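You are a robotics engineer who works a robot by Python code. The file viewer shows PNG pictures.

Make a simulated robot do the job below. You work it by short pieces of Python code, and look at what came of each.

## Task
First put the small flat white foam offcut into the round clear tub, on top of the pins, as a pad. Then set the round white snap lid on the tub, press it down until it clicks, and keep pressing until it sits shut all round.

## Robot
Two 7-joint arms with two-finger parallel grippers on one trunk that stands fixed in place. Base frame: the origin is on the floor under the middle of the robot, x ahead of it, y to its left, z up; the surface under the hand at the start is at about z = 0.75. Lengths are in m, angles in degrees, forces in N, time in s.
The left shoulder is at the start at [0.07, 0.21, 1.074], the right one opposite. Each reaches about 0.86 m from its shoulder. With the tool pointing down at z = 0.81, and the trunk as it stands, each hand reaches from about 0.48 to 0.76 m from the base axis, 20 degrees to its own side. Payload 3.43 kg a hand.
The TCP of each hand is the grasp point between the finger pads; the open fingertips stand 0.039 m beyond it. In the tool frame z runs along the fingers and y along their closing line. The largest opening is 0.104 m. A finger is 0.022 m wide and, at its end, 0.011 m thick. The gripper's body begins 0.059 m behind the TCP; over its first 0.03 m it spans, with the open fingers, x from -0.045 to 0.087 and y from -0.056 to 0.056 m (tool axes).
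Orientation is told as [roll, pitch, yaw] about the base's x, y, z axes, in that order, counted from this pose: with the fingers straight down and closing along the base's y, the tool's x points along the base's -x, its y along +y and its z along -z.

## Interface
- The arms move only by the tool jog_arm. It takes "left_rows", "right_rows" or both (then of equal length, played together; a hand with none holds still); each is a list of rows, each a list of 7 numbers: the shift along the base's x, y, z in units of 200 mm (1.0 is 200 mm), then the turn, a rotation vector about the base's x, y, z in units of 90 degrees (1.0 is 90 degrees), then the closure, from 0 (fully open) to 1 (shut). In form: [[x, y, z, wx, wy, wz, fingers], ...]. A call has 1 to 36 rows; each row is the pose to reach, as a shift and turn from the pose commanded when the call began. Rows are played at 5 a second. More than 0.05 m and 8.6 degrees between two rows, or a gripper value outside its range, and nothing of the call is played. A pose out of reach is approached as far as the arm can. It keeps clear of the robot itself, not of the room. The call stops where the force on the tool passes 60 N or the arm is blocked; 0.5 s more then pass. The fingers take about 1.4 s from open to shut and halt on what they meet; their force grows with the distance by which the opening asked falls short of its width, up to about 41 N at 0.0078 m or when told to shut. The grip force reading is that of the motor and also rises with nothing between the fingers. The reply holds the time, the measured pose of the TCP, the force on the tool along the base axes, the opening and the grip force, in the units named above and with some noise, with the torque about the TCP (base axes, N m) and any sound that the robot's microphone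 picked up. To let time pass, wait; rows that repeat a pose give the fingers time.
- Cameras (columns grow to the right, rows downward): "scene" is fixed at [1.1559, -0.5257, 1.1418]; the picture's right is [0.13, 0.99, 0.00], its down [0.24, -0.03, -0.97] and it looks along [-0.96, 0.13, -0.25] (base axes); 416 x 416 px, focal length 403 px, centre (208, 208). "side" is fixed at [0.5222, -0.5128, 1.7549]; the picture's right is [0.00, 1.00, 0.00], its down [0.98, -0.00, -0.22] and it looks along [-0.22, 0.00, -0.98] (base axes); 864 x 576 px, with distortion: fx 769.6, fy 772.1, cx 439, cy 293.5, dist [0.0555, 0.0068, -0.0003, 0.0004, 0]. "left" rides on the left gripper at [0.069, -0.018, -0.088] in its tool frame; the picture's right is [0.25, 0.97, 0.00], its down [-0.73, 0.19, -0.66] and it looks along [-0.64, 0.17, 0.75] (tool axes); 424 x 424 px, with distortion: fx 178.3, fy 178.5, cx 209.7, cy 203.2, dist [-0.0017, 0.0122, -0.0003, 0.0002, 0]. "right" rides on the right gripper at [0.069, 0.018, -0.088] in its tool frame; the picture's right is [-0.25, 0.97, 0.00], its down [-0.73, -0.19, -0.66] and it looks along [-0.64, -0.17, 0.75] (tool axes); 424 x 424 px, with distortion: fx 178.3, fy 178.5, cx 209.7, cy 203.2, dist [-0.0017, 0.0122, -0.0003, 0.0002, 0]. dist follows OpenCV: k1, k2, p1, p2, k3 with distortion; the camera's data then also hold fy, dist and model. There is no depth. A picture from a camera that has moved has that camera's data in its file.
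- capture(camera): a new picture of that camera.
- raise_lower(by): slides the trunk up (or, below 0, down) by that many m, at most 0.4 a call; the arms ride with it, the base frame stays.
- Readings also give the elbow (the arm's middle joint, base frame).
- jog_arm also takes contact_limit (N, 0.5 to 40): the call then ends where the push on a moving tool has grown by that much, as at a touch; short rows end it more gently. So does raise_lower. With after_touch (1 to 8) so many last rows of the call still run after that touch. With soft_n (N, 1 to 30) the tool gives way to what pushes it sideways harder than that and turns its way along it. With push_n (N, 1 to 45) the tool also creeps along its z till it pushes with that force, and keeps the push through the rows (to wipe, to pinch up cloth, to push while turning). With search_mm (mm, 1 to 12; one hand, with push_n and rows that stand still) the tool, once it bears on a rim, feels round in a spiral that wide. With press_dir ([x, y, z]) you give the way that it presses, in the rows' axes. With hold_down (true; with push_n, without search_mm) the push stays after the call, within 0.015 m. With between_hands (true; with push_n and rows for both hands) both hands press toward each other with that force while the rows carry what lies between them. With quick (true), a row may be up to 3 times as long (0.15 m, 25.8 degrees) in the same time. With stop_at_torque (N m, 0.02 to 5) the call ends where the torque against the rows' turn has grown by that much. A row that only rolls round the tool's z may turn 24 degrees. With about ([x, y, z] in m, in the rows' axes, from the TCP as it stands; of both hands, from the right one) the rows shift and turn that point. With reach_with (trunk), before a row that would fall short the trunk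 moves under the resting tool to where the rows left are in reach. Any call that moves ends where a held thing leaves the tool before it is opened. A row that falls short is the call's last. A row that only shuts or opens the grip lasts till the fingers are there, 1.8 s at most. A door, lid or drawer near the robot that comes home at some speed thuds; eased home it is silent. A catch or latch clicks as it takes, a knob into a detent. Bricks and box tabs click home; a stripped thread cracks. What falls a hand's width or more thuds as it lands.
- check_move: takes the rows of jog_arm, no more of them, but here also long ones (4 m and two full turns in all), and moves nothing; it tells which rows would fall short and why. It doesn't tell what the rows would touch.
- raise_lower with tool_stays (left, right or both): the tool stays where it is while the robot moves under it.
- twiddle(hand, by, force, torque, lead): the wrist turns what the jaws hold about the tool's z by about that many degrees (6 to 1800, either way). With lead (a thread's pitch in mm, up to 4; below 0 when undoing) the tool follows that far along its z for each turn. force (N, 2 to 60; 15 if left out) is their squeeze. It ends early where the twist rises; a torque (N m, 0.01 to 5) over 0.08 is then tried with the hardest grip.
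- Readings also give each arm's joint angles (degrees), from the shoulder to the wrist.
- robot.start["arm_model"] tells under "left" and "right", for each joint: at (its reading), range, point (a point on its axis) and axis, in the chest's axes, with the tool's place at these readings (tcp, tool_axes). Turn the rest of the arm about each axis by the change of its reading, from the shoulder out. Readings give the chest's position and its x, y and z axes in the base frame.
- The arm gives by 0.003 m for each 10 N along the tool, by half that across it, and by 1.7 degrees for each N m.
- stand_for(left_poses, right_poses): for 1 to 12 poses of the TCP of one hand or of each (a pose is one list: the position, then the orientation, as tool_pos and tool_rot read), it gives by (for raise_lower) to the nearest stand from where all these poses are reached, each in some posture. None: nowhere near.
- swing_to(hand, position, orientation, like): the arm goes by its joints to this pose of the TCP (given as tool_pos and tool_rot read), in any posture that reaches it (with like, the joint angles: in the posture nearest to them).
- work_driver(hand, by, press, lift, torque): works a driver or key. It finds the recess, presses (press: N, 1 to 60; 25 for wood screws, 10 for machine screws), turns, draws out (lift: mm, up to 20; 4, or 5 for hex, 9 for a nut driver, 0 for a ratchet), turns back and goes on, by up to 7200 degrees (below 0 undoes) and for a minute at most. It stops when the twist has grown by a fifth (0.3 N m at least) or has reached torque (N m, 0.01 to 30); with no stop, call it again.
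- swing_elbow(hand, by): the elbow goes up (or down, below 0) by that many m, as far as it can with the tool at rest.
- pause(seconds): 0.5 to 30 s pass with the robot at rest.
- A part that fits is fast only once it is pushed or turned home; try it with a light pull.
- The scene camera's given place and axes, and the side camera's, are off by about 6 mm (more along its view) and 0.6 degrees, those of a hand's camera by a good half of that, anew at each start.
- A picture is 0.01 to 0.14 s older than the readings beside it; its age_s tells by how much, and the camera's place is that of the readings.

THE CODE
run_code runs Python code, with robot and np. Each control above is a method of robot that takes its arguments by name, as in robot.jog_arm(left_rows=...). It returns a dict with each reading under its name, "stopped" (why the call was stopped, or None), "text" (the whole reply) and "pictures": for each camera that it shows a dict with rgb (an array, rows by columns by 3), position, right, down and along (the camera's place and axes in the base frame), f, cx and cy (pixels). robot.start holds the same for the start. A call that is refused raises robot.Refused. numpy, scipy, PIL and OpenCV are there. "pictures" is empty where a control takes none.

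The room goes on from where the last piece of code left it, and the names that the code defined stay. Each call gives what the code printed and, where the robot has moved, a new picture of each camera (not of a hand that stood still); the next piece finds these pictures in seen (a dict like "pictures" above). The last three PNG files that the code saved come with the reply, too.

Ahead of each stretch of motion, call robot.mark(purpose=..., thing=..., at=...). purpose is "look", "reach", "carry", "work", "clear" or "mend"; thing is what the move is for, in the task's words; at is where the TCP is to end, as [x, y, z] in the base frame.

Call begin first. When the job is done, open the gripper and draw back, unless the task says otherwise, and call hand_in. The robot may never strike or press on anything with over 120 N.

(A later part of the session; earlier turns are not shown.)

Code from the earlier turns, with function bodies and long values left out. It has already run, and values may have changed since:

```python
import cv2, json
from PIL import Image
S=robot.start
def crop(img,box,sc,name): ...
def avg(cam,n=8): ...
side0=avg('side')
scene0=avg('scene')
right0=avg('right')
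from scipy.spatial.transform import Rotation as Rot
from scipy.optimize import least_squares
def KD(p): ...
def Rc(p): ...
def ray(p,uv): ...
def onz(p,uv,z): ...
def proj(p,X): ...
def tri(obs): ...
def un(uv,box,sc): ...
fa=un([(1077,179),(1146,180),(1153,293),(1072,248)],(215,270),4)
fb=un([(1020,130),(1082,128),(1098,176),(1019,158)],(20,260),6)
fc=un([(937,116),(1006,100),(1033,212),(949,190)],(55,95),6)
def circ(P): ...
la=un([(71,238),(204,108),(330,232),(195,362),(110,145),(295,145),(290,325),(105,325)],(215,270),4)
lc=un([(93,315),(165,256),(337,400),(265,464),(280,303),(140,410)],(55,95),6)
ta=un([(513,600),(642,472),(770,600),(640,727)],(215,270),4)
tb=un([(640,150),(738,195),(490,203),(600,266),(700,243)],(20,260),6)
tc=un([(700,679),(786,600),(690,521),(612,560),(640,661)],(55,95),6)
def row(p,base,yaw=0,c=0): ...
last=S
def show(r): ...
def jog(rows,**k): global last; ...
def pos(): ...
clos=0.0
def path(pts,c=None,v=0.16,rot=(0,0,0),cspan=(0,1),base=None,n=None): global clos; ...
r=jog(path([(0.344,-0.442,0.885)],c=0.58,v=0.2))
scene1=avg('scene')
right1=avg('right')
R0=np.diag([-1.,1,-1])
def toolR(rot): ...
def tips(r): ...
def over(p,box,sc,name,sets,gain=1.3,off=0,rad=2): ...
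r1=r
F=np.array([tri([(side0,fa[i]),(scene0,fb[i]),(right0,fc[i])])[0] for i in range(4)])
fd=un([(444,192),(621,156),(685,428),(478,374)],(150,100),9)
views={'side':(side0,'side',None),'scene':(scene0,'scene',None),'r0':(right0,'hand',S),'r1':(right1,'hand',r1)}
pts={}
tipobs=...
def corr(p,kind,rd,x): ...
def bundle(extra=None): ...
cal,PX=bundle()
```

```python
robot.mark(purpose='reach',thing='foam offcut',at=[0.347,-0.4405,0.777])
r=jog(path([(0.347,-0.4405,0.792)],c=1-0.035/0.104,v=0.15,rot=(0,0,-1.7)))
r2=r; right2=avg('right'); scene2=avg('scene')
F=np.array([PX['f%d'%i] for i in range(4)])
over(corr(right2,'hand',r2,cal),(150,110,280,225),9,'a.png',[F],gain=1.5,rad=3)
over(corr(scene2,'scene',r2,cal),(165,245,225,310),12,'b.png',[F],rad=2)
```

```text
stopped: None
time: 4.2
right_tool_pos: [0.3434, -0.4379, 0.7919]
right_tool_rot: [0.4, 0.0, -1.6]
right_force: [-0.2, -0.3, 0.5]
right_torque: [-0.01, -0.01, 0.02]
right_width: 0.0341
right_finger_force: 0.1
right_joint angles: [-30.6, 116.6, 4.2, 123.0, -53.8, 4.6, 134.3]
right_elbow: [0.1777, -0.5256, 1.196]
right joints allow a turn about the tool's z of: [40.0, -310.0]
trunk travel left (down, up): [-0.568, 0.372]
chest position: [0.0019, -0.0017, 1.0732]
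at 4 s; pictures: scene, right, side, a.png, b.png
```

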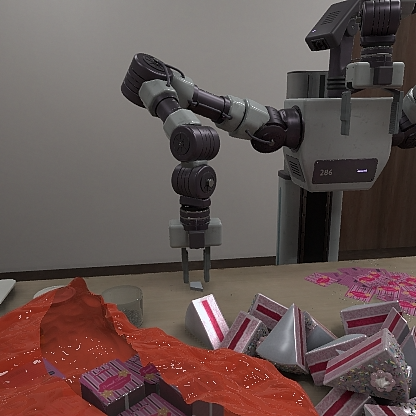

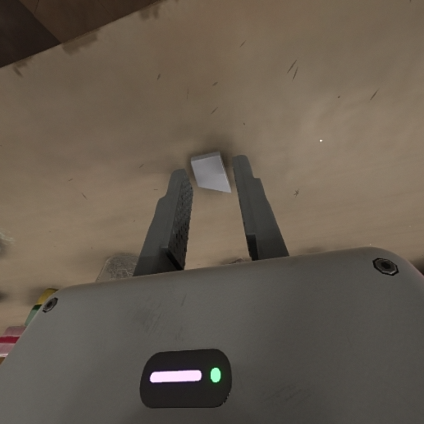

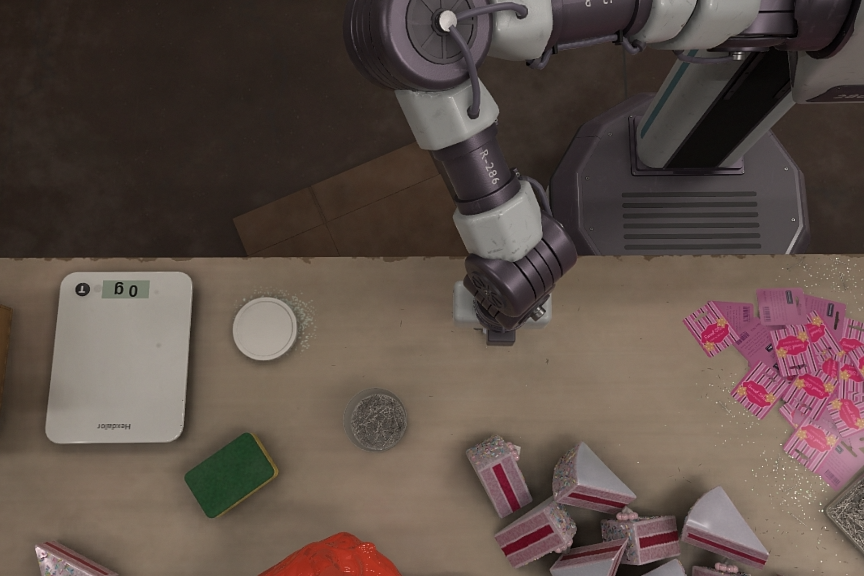

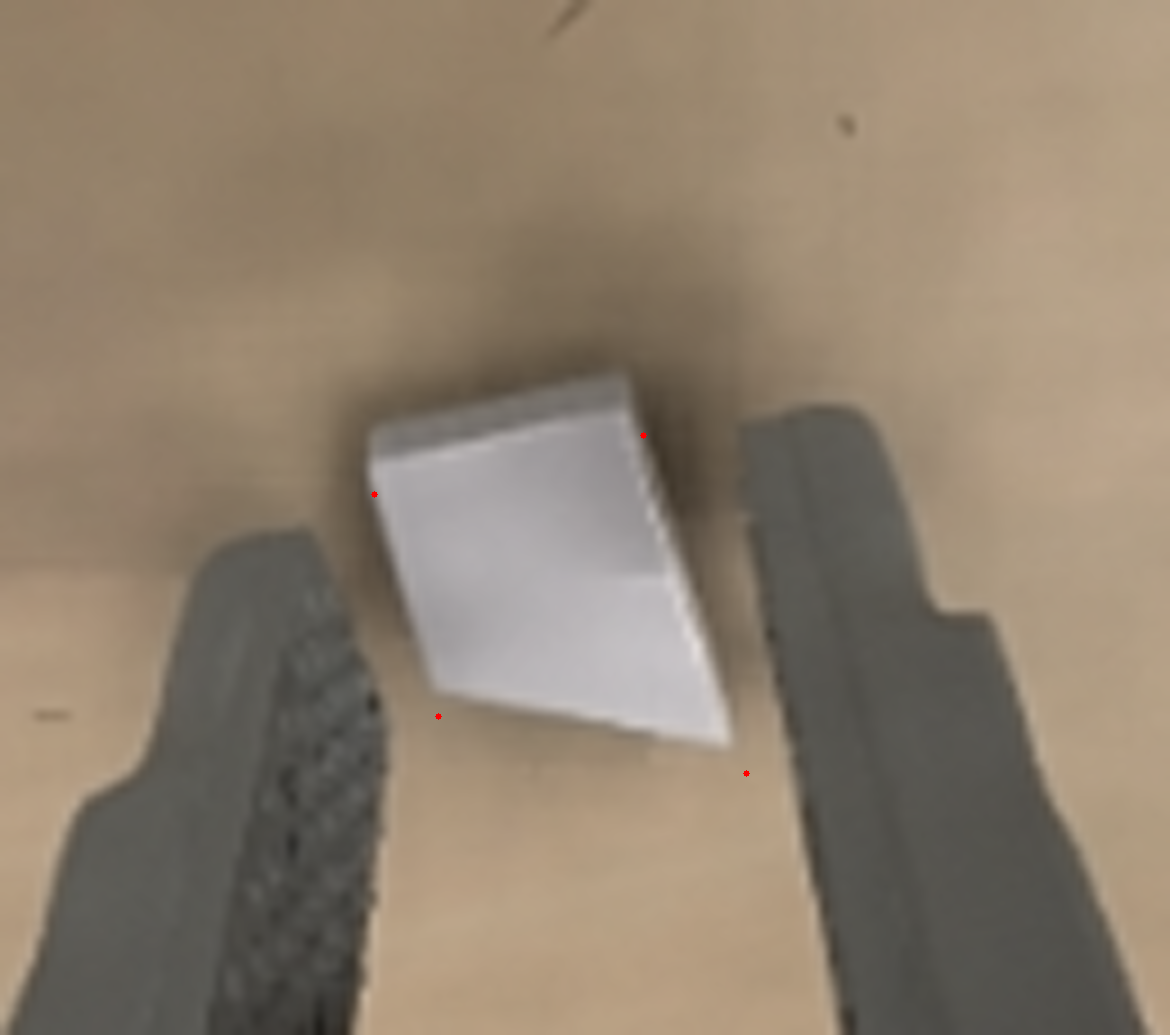

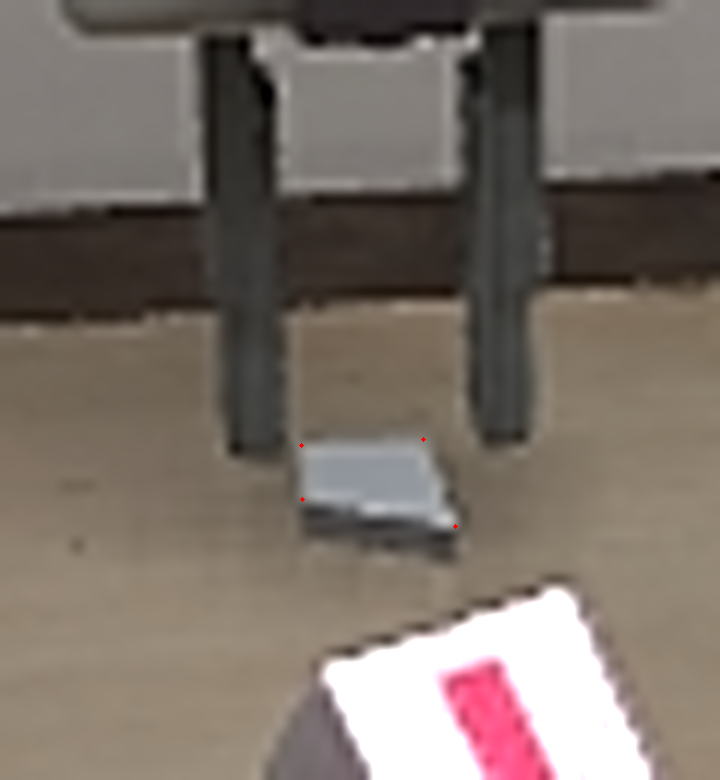

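```python
c=robot.capture(camera='right'); print(c['text'], c.keys())
print(right2['position'], r2['pictures']['right']['position'] if r2['pictures'] else None)
views['r2']=(right2,'hand',r2)
for i,uv in enumerate(un([(368,463),(631,406),(733,749),(437,690)],(150,110),9)): pts['f%d'%i]['r2']=uv
pts['t4']['r2']=un((52,715),(150,110),9)
cal,PX=bundle()
for k,v in PX.items(): print(k,v)
for p,rd in ((right0,S),(right1,r1),(right2,r2)):
    print((p['position']-np.array(rd['right_tool_pos']))@toolR(rd['right_tool_rot']))
```

```text
taken dict_keys(['stopped', 'text', 'taken', 'pictures'])
[ 0.2756 -0.4198  0.8785] None
cost 50.79102710078956 128
[[-0.0016  0.0011 -0.0029  0.0051 -0.005   0.0007]
 [ 0.0002  0.0009  0.0017  0.0034 -0.0014 -0.0061]
 [ 0.0023 -0.0011 -0.0097  0.006  -0.0052 -0.0098]]
slope,hw,zt,zf [0.238  0.0105 0.7504 0.7577] [0.0119 0.0002 0.0013 0.0012]
f0 [ 0.3338 -0.4523  0.7577]
f1 [ 0.3348 -0.4295  0.7577]
f2 [ 0.3724 -0.4283  0.7576]
f3 [ 0.3575 -0.4543  0.7578]
t0 [ 0.3438 -0.562   0.7504]
t1 [ 0.4396 -0.5233  0.7504]
t2 [ 0.3763 -0.4497  0.7504]
t3 [ 0.3824 -0.4204  0.7505]
t4 [ 0.3551 -0.4942  0.7504]
t5 [ 0.3303 -0.4941  0.7505]
t6 [ 0.3953 -0.37    0.7504]
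[ 0.0706  0.0171 -0.0875]
[ 0.0676  0.0181 -0.0871]
[ 0.0683  0.0168 -0.0865]
at 4 s; pictures: none, as the robot has not moved
```

```python
ps=[robot.capture(camera='right')['pictures']['right'] for i in range(12)]
A=np.array([np.r_[p['position'],p['along'],p['right']] for p in ps]); print(A.mean(0),A.std(0))
print(seen['right']['position'])
print(right0['position'],S['pictures']['right']['position'])
```

```text
[ 0.2756 -0.4198  0.8785  0.6302 -0.1788 -0.7556  0.278   0.9605  0.0046] [0. 0. 0. 0. 0. 0. 0. 0. 0.]
[ 0.2756 -0.4198  0.8785]
[ 0.2372 -0.4304  1.136 ] [ 0.2372 -0.4304  1.136 ]
at 4 s; pictures: none, as the robot has not moved
```

```python
def rel(ds,c=None):
    return [list(np.array(d[:3])/.2)+[0,0,0,clos if c is None else c] for d in ds]
ds=[(0.0015,-0.001,-0.004),(0.003,-0.0015,-0.008),(0.003,-0.0015,-0.011)]+[(0.003,-0.0015,-0.011-0.0015*i) for i in range(1,10)]+[(0,0,0.001)]
r=jog(rel(ds),contact_limit=3,after_touch=1)
r3=r; right3=avg('right'); scene3=avg('scene'); print(right3['position'])
over(right3,(150,110,280,225),9,'a.png',[],gain=1.5,rad=3)
over(scene3,(165,245,225,310),12,'b.png',[],rad=2)
```

```text
stopped: None
time: 7.0
right_tool_pos: [0.347, -0.437, 0.8024]
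right_tool_rot: [0.4, 0.0, -1.6]
right_force: [-0.3, 0.5, -0.1]
right_torque: [0.0, 0.0, 0.0]
right_width: 0.0341
right_finger_force: 0.0
right_joint angles: [-28.7, 117.3, 4.4, 123.4, -54.8, 6.2, 134.9]
right_elbow: [0.1769, -0.5238, 1.2027]
right joints allow a turn about the tool's z of: [30.0, -310.0]
a touch in row 8; it went on from row 13
trunk travel left (down, up): [-0.568, 0.372]
chest position: [0.0015, -0.0015, 1.0732]
[ 0.2771 -0.4175  0.8912]
at 7 s; pictures: scene, right, side, a.png, b.png
```

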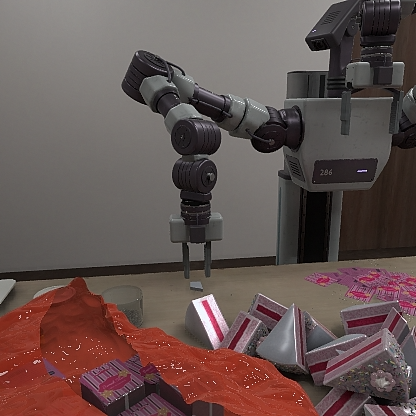

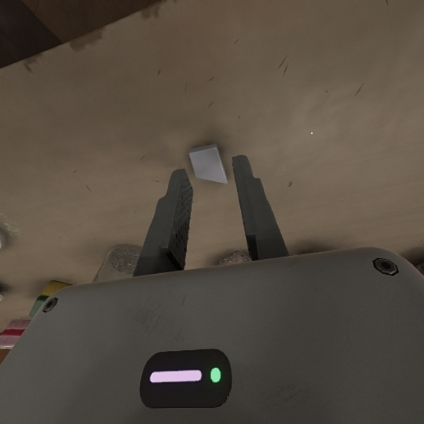

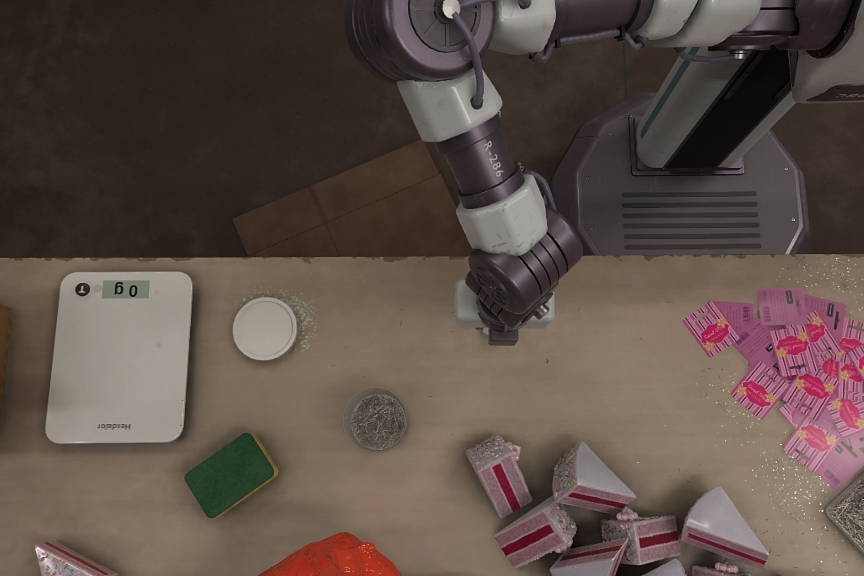

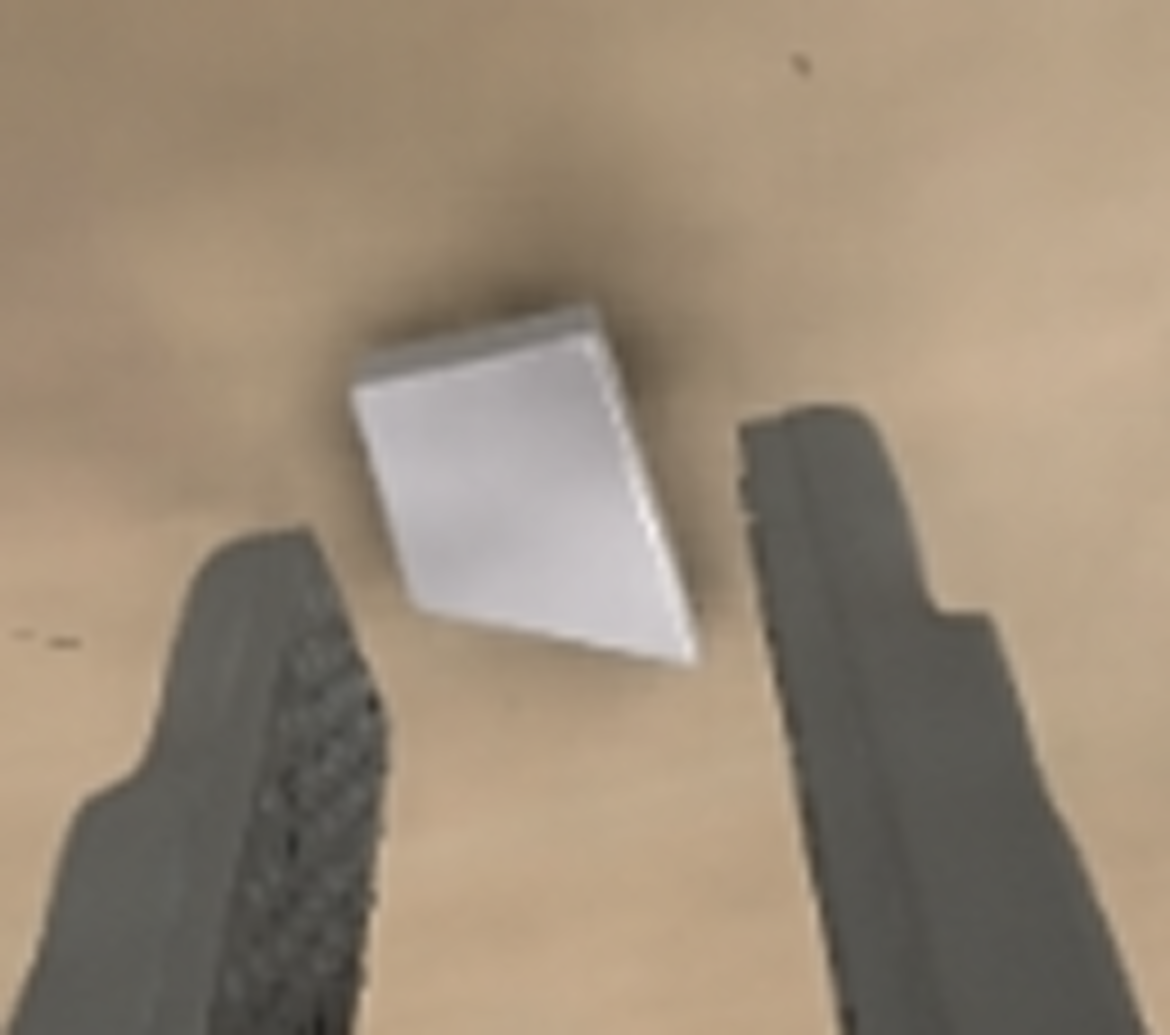

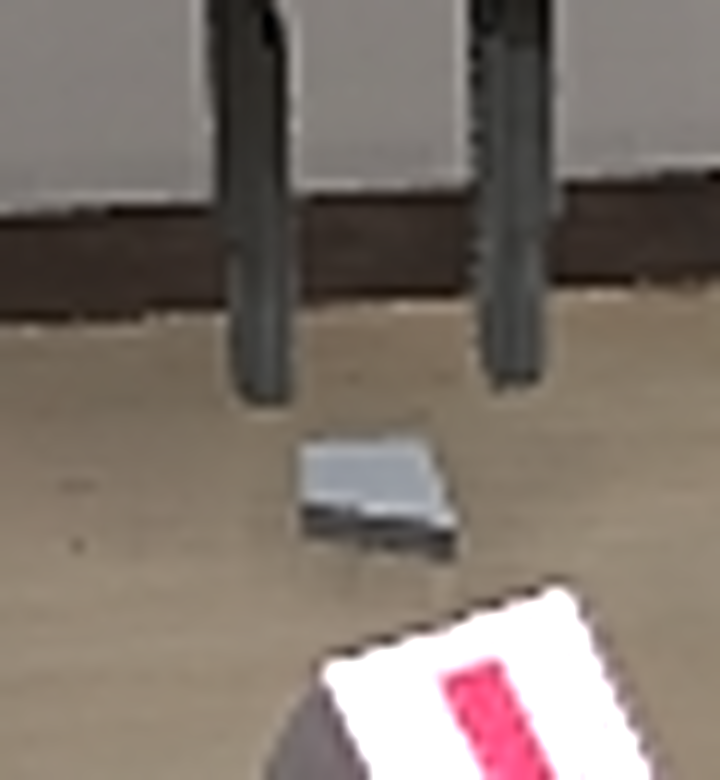

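```python
robot.mark(purpose='mend',thing='foam offcut',at=[0.347,-0.4405,0.776])
rows=rel([(0.0003,-0.001,-0.005),(0.001,-0.003,-0.013),(0.001,-0.003,-0.020),(0.001,-0.003,-0.0235),(0.001,-0.003,-0.0245)])
for w,dz in ((0.030,-0.0245),(0.026,-0.025),(0.0205,-0.0258),(0.0205,-0.0265),(0.0205,-0.0265)):
    rows+=rel([(0.001,-0.003,dz)],c=1-w/0.104)
clos=1-0.0205/0.104
r=jog(rows)
r4=r; right4=avg('right'); scene4=avg('scene'); print(right4['position'])
over(right4,(150,110,280,225),9,'a.png',[],gain=1.5,rad=3)
over(scene4,(165,245,225,310),12,'b.png',[],rad=2)
```

```text
stopped: None
time: 9.7
right_tool_pos: [0.3473, -0.4408, 0.7777]
right_tool_rot: [0.1, -0.1, -1.8]
right_force: [0.2, 0.2, 5.0]
right_torque: [0.01, -0.03, 0.03]
right_width: 0.0259
right_finger_force: 25.1
right_joint angles: [-34.5, 116.4, 5.4, 121.4, -52.1, 3.1, 133.6]
right_elbow: [0.1875, -0.5243, 1.1898]
right joints allow a turn about the tool's z of: [40.0, -310.0]
trunk travel left (down, up): [-0.568, 0.372]
chest position: [0.0019, -0.0011, 1.073]
[ 0.2787 -0.421   0.8659]
at 10 s; pictures: scene, right, side, a.png, b.png
```

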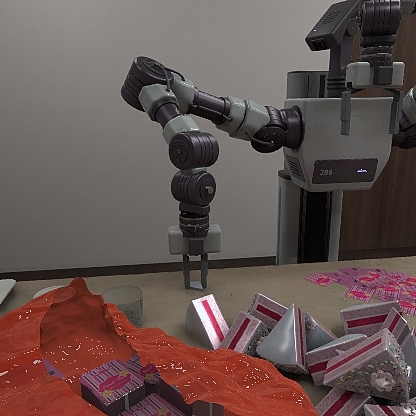

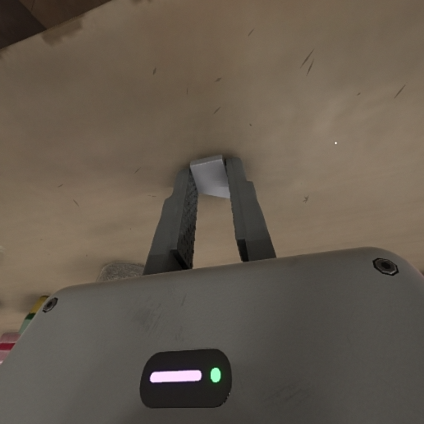

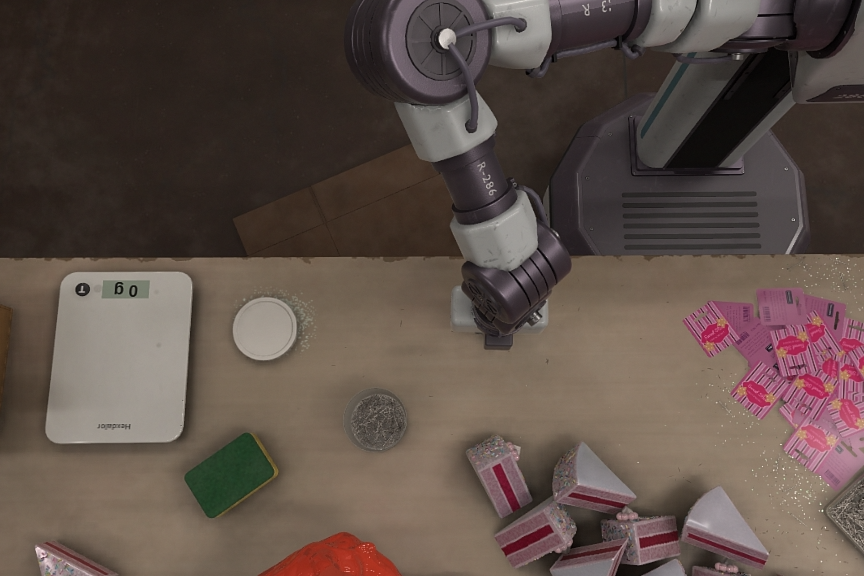

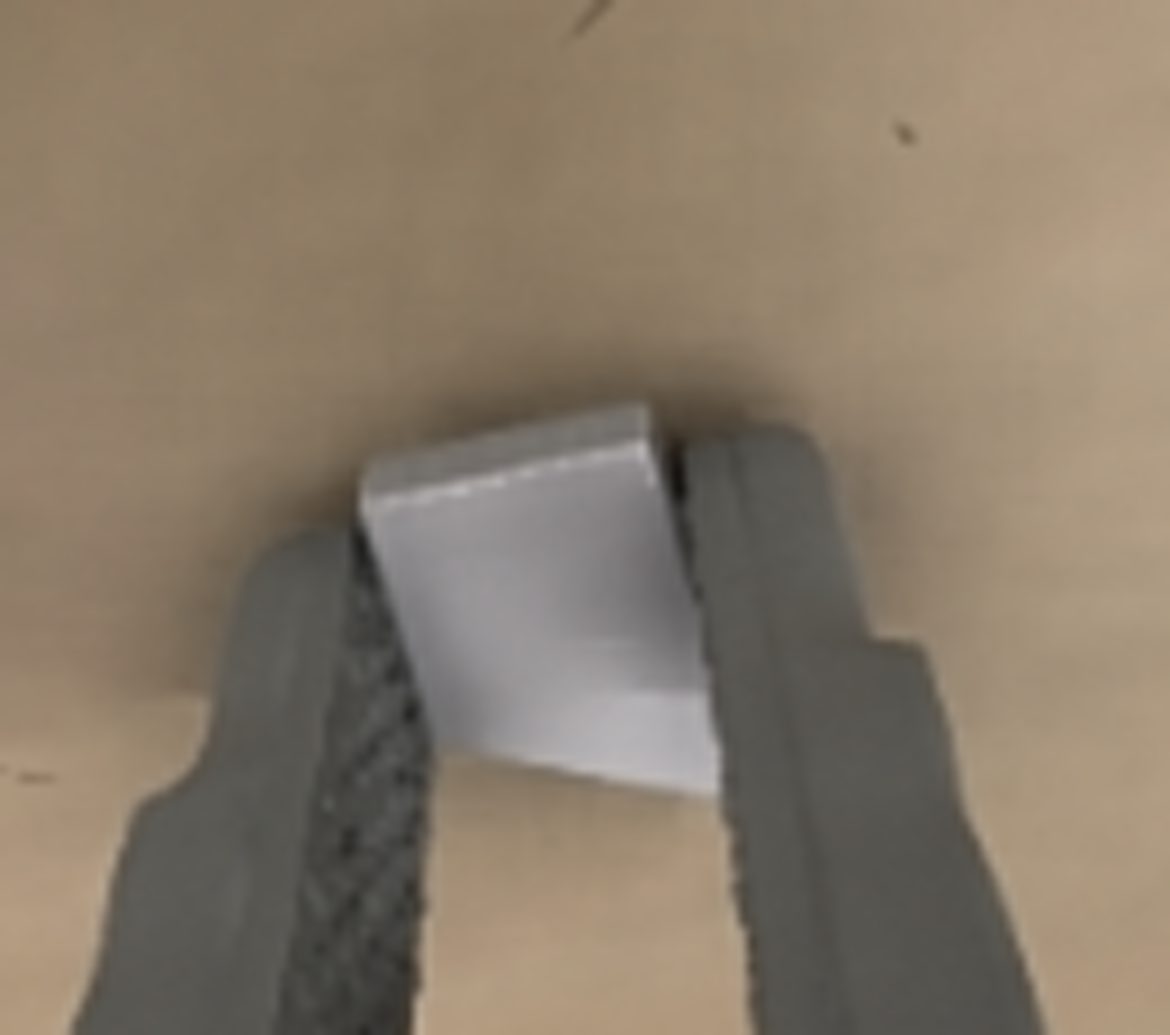

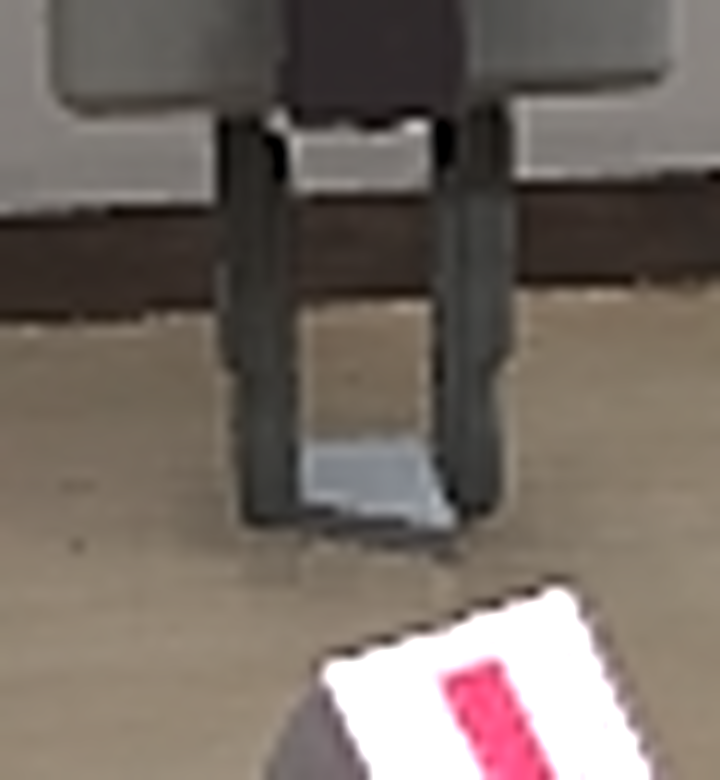

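```python
V={k:corr(*v,cal) for k,v in views.items()}
for z in (.805,.81,.815): print('tub',z,circ(onz(V['side'],ta,z)),circ(onz(V['scene'],tb,z)),circ(onz(V['r0'],tc,z)))
T=circ(onz(V['side'],ta,.808))
robot.mark(purpose='carry',thing='foam offcut',at=[float(T[0]-.002),float(T[1]),0.795])
p=pos()
r=jog(path([(p[0],p[1],0.83),(0.40,-0.505,0.868),(T[0]-.002,T[1],0.862)],v=0.16))
r5=r; right5=avg('right'); scene5=avg('scene'); side5=avg('side'); print(right5['position'])
def ring(c,rad,z,n=48):
    a=np.linspace(0,2*np.pi,n,endpoint=False);return np.c_[c[0]+rad*np.cos(a),c[1]+rad*np.sin(a),np.full(n,z)]
over(corr(right5,'hand',r5,cal),(140,90,290,240),8,'a.png',[ring(T,T[2],.808)],gain=1.8,rad=2)
over(corr(scene5,'scene',r5,cal),(85,245,165,335),12,'b.png',[ring(T,T[2],.808)],gain=1.6,rad=2)
```

```text
tub 0.805 [ 0.4717 -0.59    0.0385  0.0005] [ 0.4678 -0.5902  0.039   0.0006] [ 0.4724 -0.5887  0.0388  0.0017]
tub 0.81 [ 0.4719 -0.5896  0.0383  0.0005] [ 0.4781 -0.5893  0.0384  0.0006] [ 0.4689 -0.5863  0.0382  0.0017]
tub 0.815 [ 0.4722 -0.5892  0.0381  0.0005] [ 0.4883 -0.5883  0.0378  0.0006] [ 0.4654 -0.584   0.0377  0.0017]
stopped: None
time: 12.5
right_tool_pos: [0.4697, -0.5933, 0.8595]
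right_tool_rot: [0.1, 0.0, -1.8]
right_force: [0.7, -0.1, -0.3]
right_torque: [-0.01, 0.02, -0.01]
right_width: 0.0259
right_finger_force: 25.2
right_joint angles: [-46.5, 129.9, 6.1, 71.0, -51.0, 39.2, 106.6]
right_elbow: [0.2591, -0.481, 1.2148]
right joints allow a turn about the tool's z of: [80.0, -310.0]
trunk travel left (down, up): [-0.568, 0.372]
chest position: [0.004, -0.0034, 1.073]
[ 0.4022 -0.5733  0.9468]
at 13 s; pictures: scene, right, side, a.png, b.png
```

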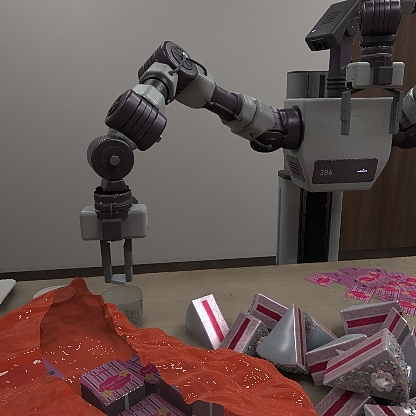

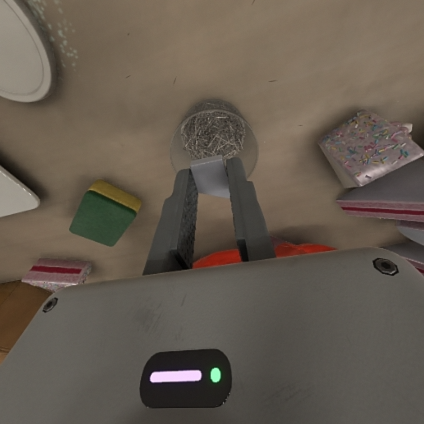

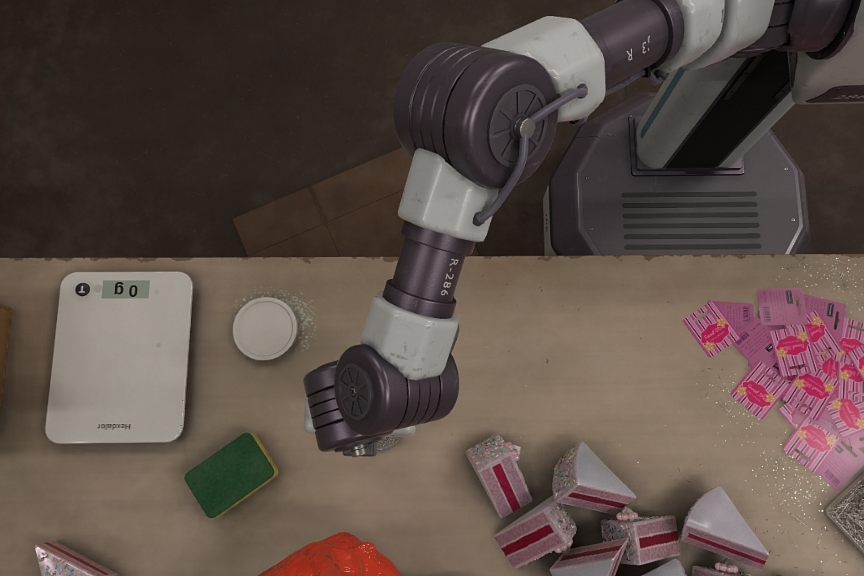

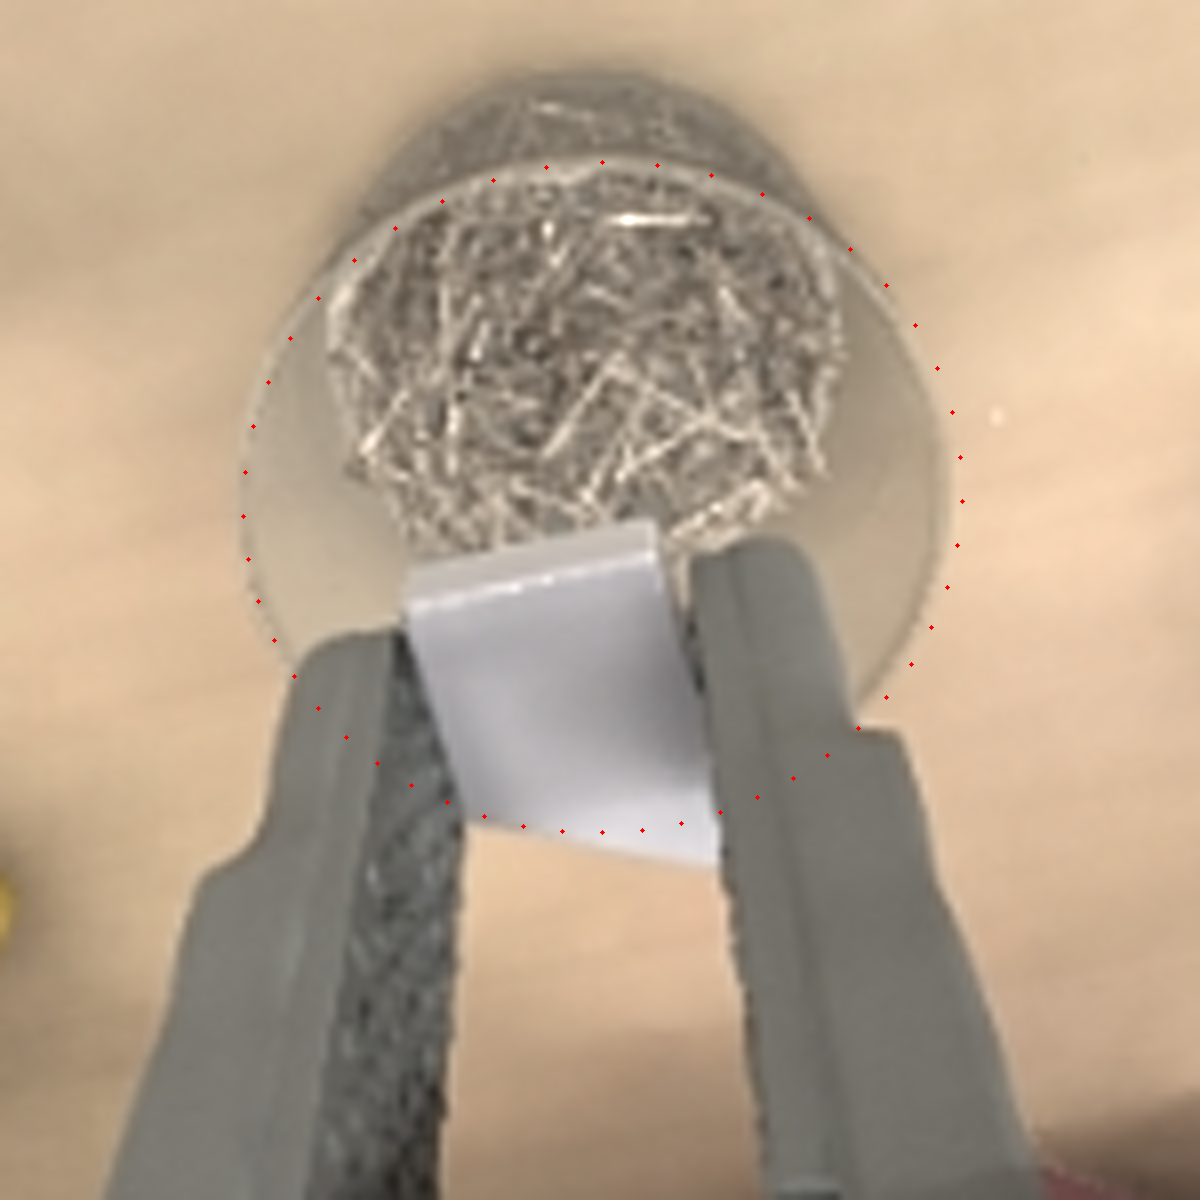

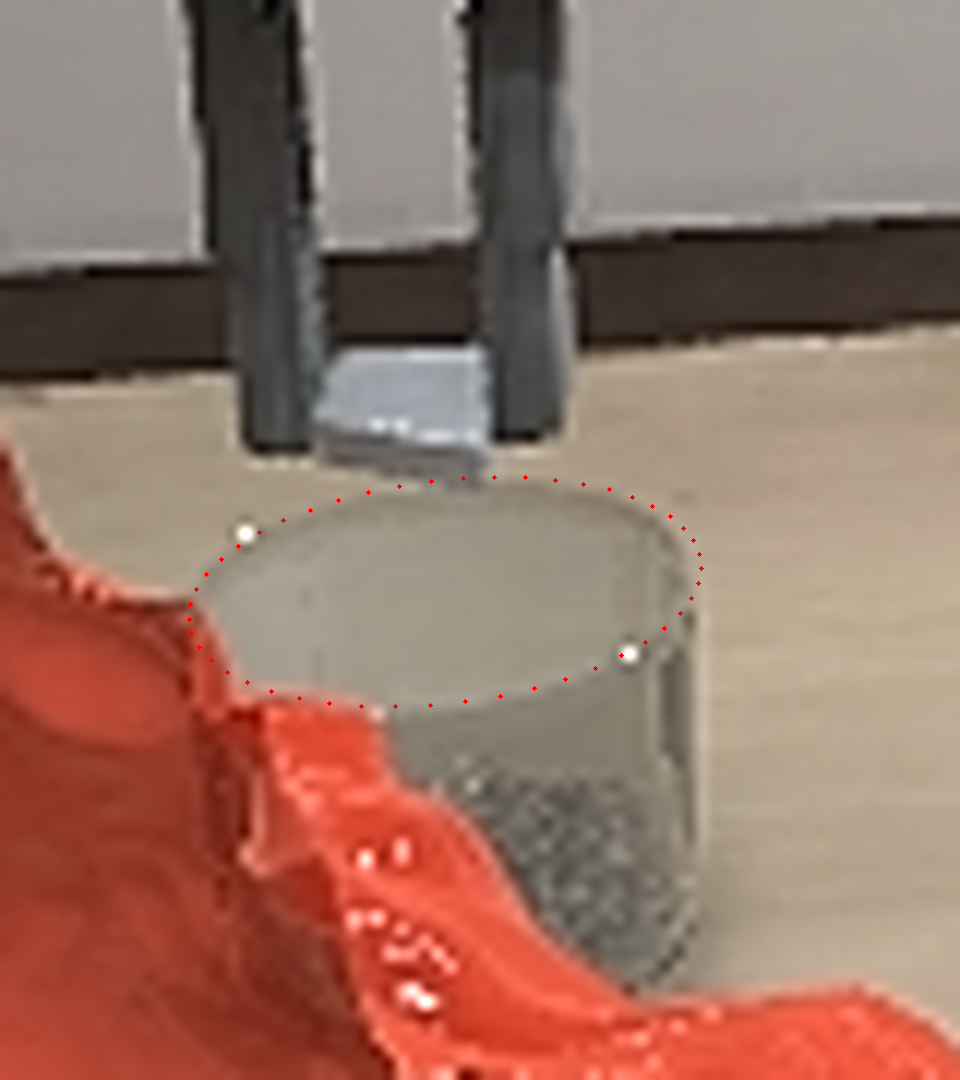

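```python
c5=corr(right5,'hand',r5,cal)
te=un([(238,500),(262,385),(330,277),(440,195),(600,153),(760,190),(860,260),(925,360),(951,480),(930,605),(865,700),(262,625),(285,665)],(140,90),8)
for z in (.804,.807,.81): print(z,circ(onz(c5,te,z)))
pe=un([(327,330),(345,440),(410,545),(843,340),(825,460),(770,520),(820,250),(360,245)],(140,90),8)
pa=un([(543,607),(655,494),(766,607),(655,720)],(215,270),4)
for z in (.755,.76,.765,.77,.775): print(z,circ(onz(c5,pe,z)),circ(onz(V['side'],pa,z)))
```

```text
0.804 [ 0.4728 -0.5908  0.0391  0.0003]
0.807 [ 0.4713 -0.5905  0.0383  0.0002]
0.81 [ 0.4698 -0.5901  0.0375  0.0002]
0.755 [ 0.4736 -0.5911  0.0349  0.0006] [ 0.4714 -0.5899  0.0356  0.0001]
0.76 [ 0.4717 -0.5907  0.034   0.0006] [ 0.4717 -0.5895  0.0354  0.0001]
0.765 [ 0.4698 -0.5902  0.0331  0.0006] [ 0.472  -0.5892  0.0352  0.0001]
0.77 [ 0.4679 -0.5898  0.0322  0.0006] [ 0.4722 -0.5888  0.035   0.0001]
0.775 [ 0.4661 -0.5894  0.0313  0.0005] [ 0.4725 -0.5884  0.0348  0.0001]
at 13 s; pictures: none, as the robot has not moved
```

```python
robot.mark(purpose='carry',thing='foam offcut',at=[0.470,-0.5905,0.788])
dx,dy=-0.0005,0.0028
ds=[(dx/2,dy/2,-0.004),(dx,dy,-0.008)]+[(dx,dy,-0.008-0.005*i) for i in range(1,11)]+[(dx,dy,-0.058-0.002*i) for i in range(1,12)]
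r=jog(rel(ds),contact_limit=2.0)
r6=r; right6=avg('right'); scene6=avg('scene'); print(right6['position'])
T=np.array([0.4713,-0.5905,0.0383])
over(corr(right6,'hand',r6,cal),(120,110,310,280),6,'a.png',[ring(T,T[2],.807)],gain=1.8,rad=2)
over(corr(scene6,'scene',r6,cal),(85,245,165,335),12,'b.png',[ring(T,T[2],.807)],gain=1.6,rad=2)
```

```text
stopped: stopped in row 23 (right hand): the force on the tool changed by as much as was asked; the commanded pose now lies on the row's line, as far along as the tool got
time: 17.7
right_tool_pos: [0.4685, -0.5856, 0.7841]
right_tool_rot: [0.1, 0.0, -1.8]
right_force: [0.6, 0.3, 0.5]
right_torque: [0.01, 0.04, -0.01]
right_width: 0.0259
right_finger_force: 25.7
right_joint angles: [-56.9, 126.8, 11.0, 71.6, -44.5, 32.9, 110.4]
right_elbow: [0.2702, -0.4896, 1.165]
right joints allow a turn about the tool's z of: [70.0, -320.0]
trunk travel left (down, up): [-0.568, 0.372]
chest position: [0.0041, -0.0034, 1.073]
stopped in row 23 (right hand): the force on the tool changed by as much as was asked; the commanded pose now lies on the row's line, as far along as the tool got
[ 0.3999 -0.5674  0.8715]
at 18 s; pictures: scene, right, side, a.png, b.png
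```

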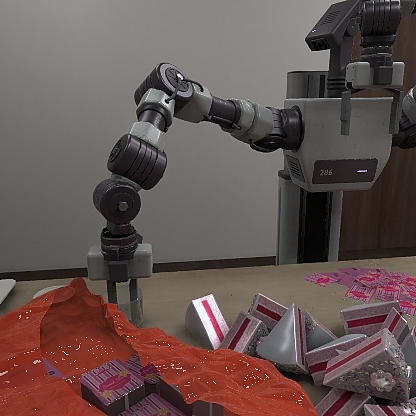

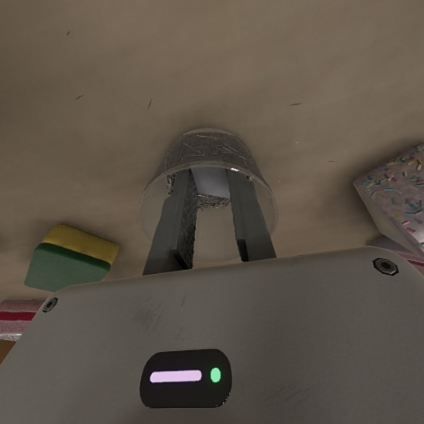

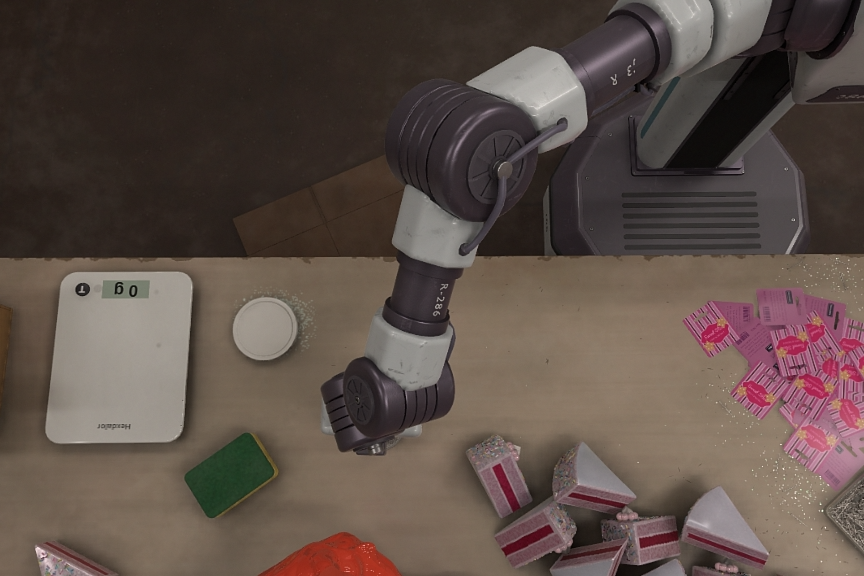

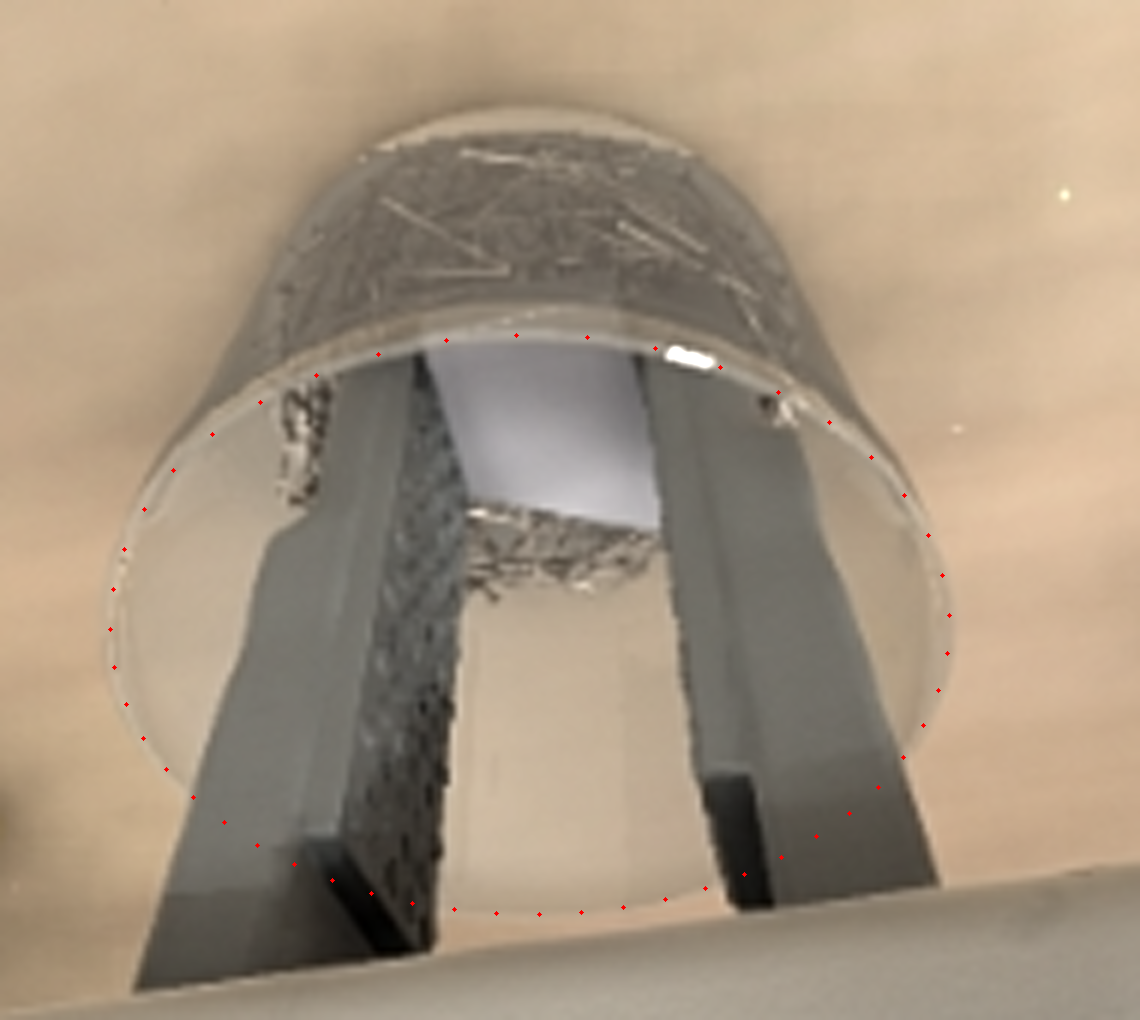

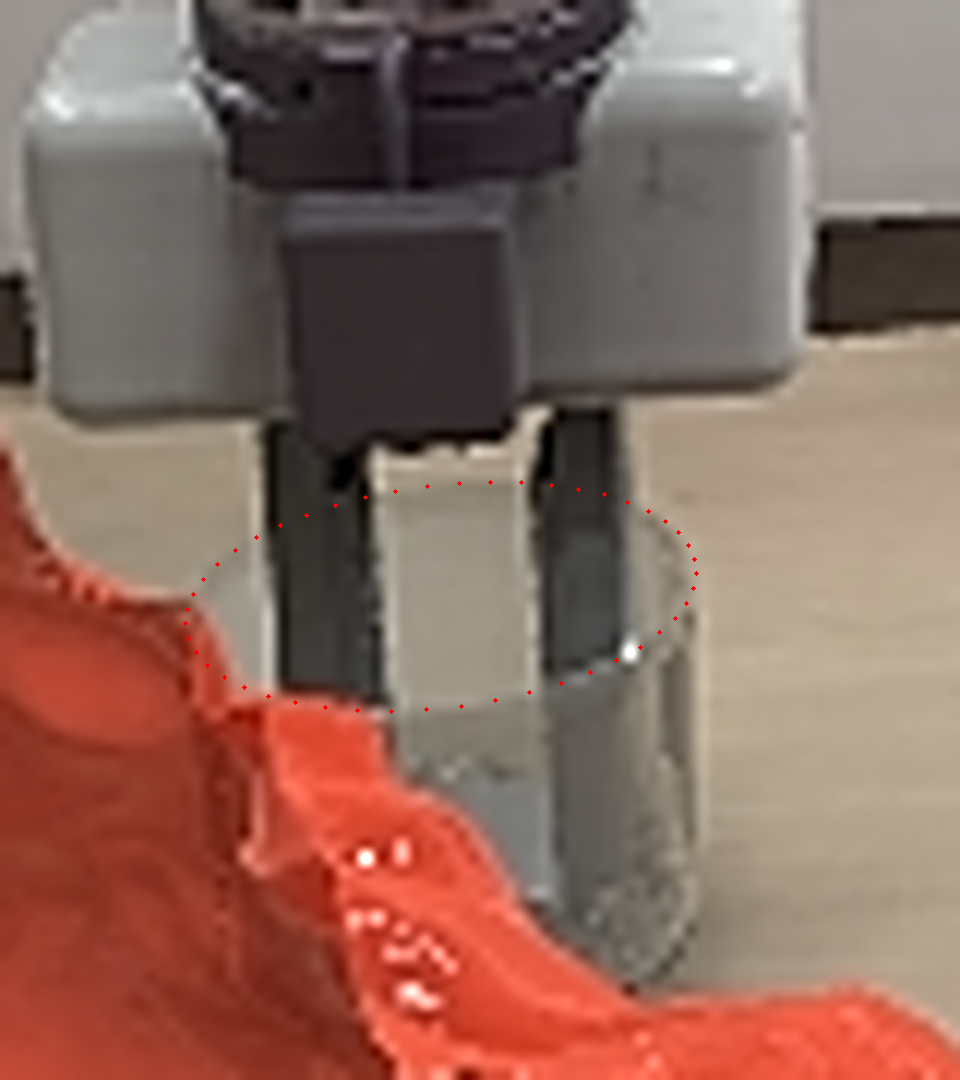

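```python
for z in (.756,.76,.764): print('lid',z,circ(onz(V['side'],la,z)),circ(onz(V['r0'],lc,z)))
L=circ(onz(V['side'],la,.758))
robot.mark(purpose='clear',thing='foam offcut',at=[0.469,-0.589,0.85])
b=np.array([0.4688,-0.5865,0.784])
clos=1-0.031/0.104
rows=rel([(0,0,0),(0,0,0.0005),(0,0,0.001)])
rows+=path([(0.469,-0.588,0.85)],base=b,v=0.12)
r=jog(rows)
rc=r; rightc=avg('right')
robot.mark(purpose='reach',thing='snap lid',at=[float(L[0]),float(L[1]),0.79])
r=jog(path([(0.43,-0.64,0.868),(L[0],L[1],0.85),(L[0],L[1],0.815)],c=0.03,cspan=(0.1,0.8),v=0.16,rot=(0,0,1.7)))
r7=r; right7=avg('right'); scene7=avg('scene'); side7=avg('side'); print(right7['position'])
over(corr(right7,'hand',r7,cal),(120,85,320,235),7,'a.png',[ring(L,L[2],.76)],gain=1.3,rad=2)
over(corr(side7,'side',None,cal),(335,378,420,460),12,'b.png',[ring(T,T[2],.807)],gain=1.6,rad=2)
over(corr(rightc,'hand',rc,cal),(140,90,290,240),7,'c.png',[ring(T,T[2],.807)],gain=1.6,rad=2)
```

```text
lid 0.756 [ 0.3504 -0.7397  0.0422  0.0004] [ 0.3518 -0.7423  0.0425  0.0002]
lid 0.76 [ 0.3511 -0.7388  0.042   0.0004] [ 0.3506 -0.7391  0.0421  0.0002]
lid 0.764 [ 0.3517 -0.7378  0.0419  0.0004] [ 0.3494 -0.7359  0.0416  0.0002]
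stopped: None
time: 20.3
right_tool_pos: [0.4714, -0.5887, 0.8469]
right_tool_rot: [0.1, 0.0, -1.8]
right_force: [0.0, 0.3, -0.1]
right_torque: [0.0, -0.02, 0.01]
right_width: 0.0313
right_finger_force: 0.1
right_joint angles: [-48.0, 129.1, 7.6, 71.7, -50.6, 37.7, 107.3]
right_elbow: [0.2599, -0.481, 1.2038]
right joints allow a turn about the tool's z of: [80.0, -310.0]
trunk travel left (down, up): [-0.568, 0.372]
chest position: [0.004, -0.0033, 1.073]
stopped: None
time: 23.7
right_tool_pos: [0.3489, -0.7389, 0.8179]
right_tool_rot: [0.0, 0.0, -0.3]
right_force: [1.1, 0.2, 0.4]
right_torque: [-0.01, 0.03, -0.02]
right_width: 0.1004
right_finger_force: 0.2
right_joint angles: [-48.6, 117.1, -8.5, 52.6, -44.5, 47.8, 84.8]
right_elbow: [0.2064, -0.5293, 1.1531]
right joints allow a turn about the tool's z of: [110.0, -330.0]
trunk travel left (down, up): [-0.568, 0.372]
chest position: [0.0037, -0.0035, 1.0737]
[ 0.2797 -0.7219  0.9062]
at 24 s; pictures: scene, right, side, a.png, b.png, c.png
```

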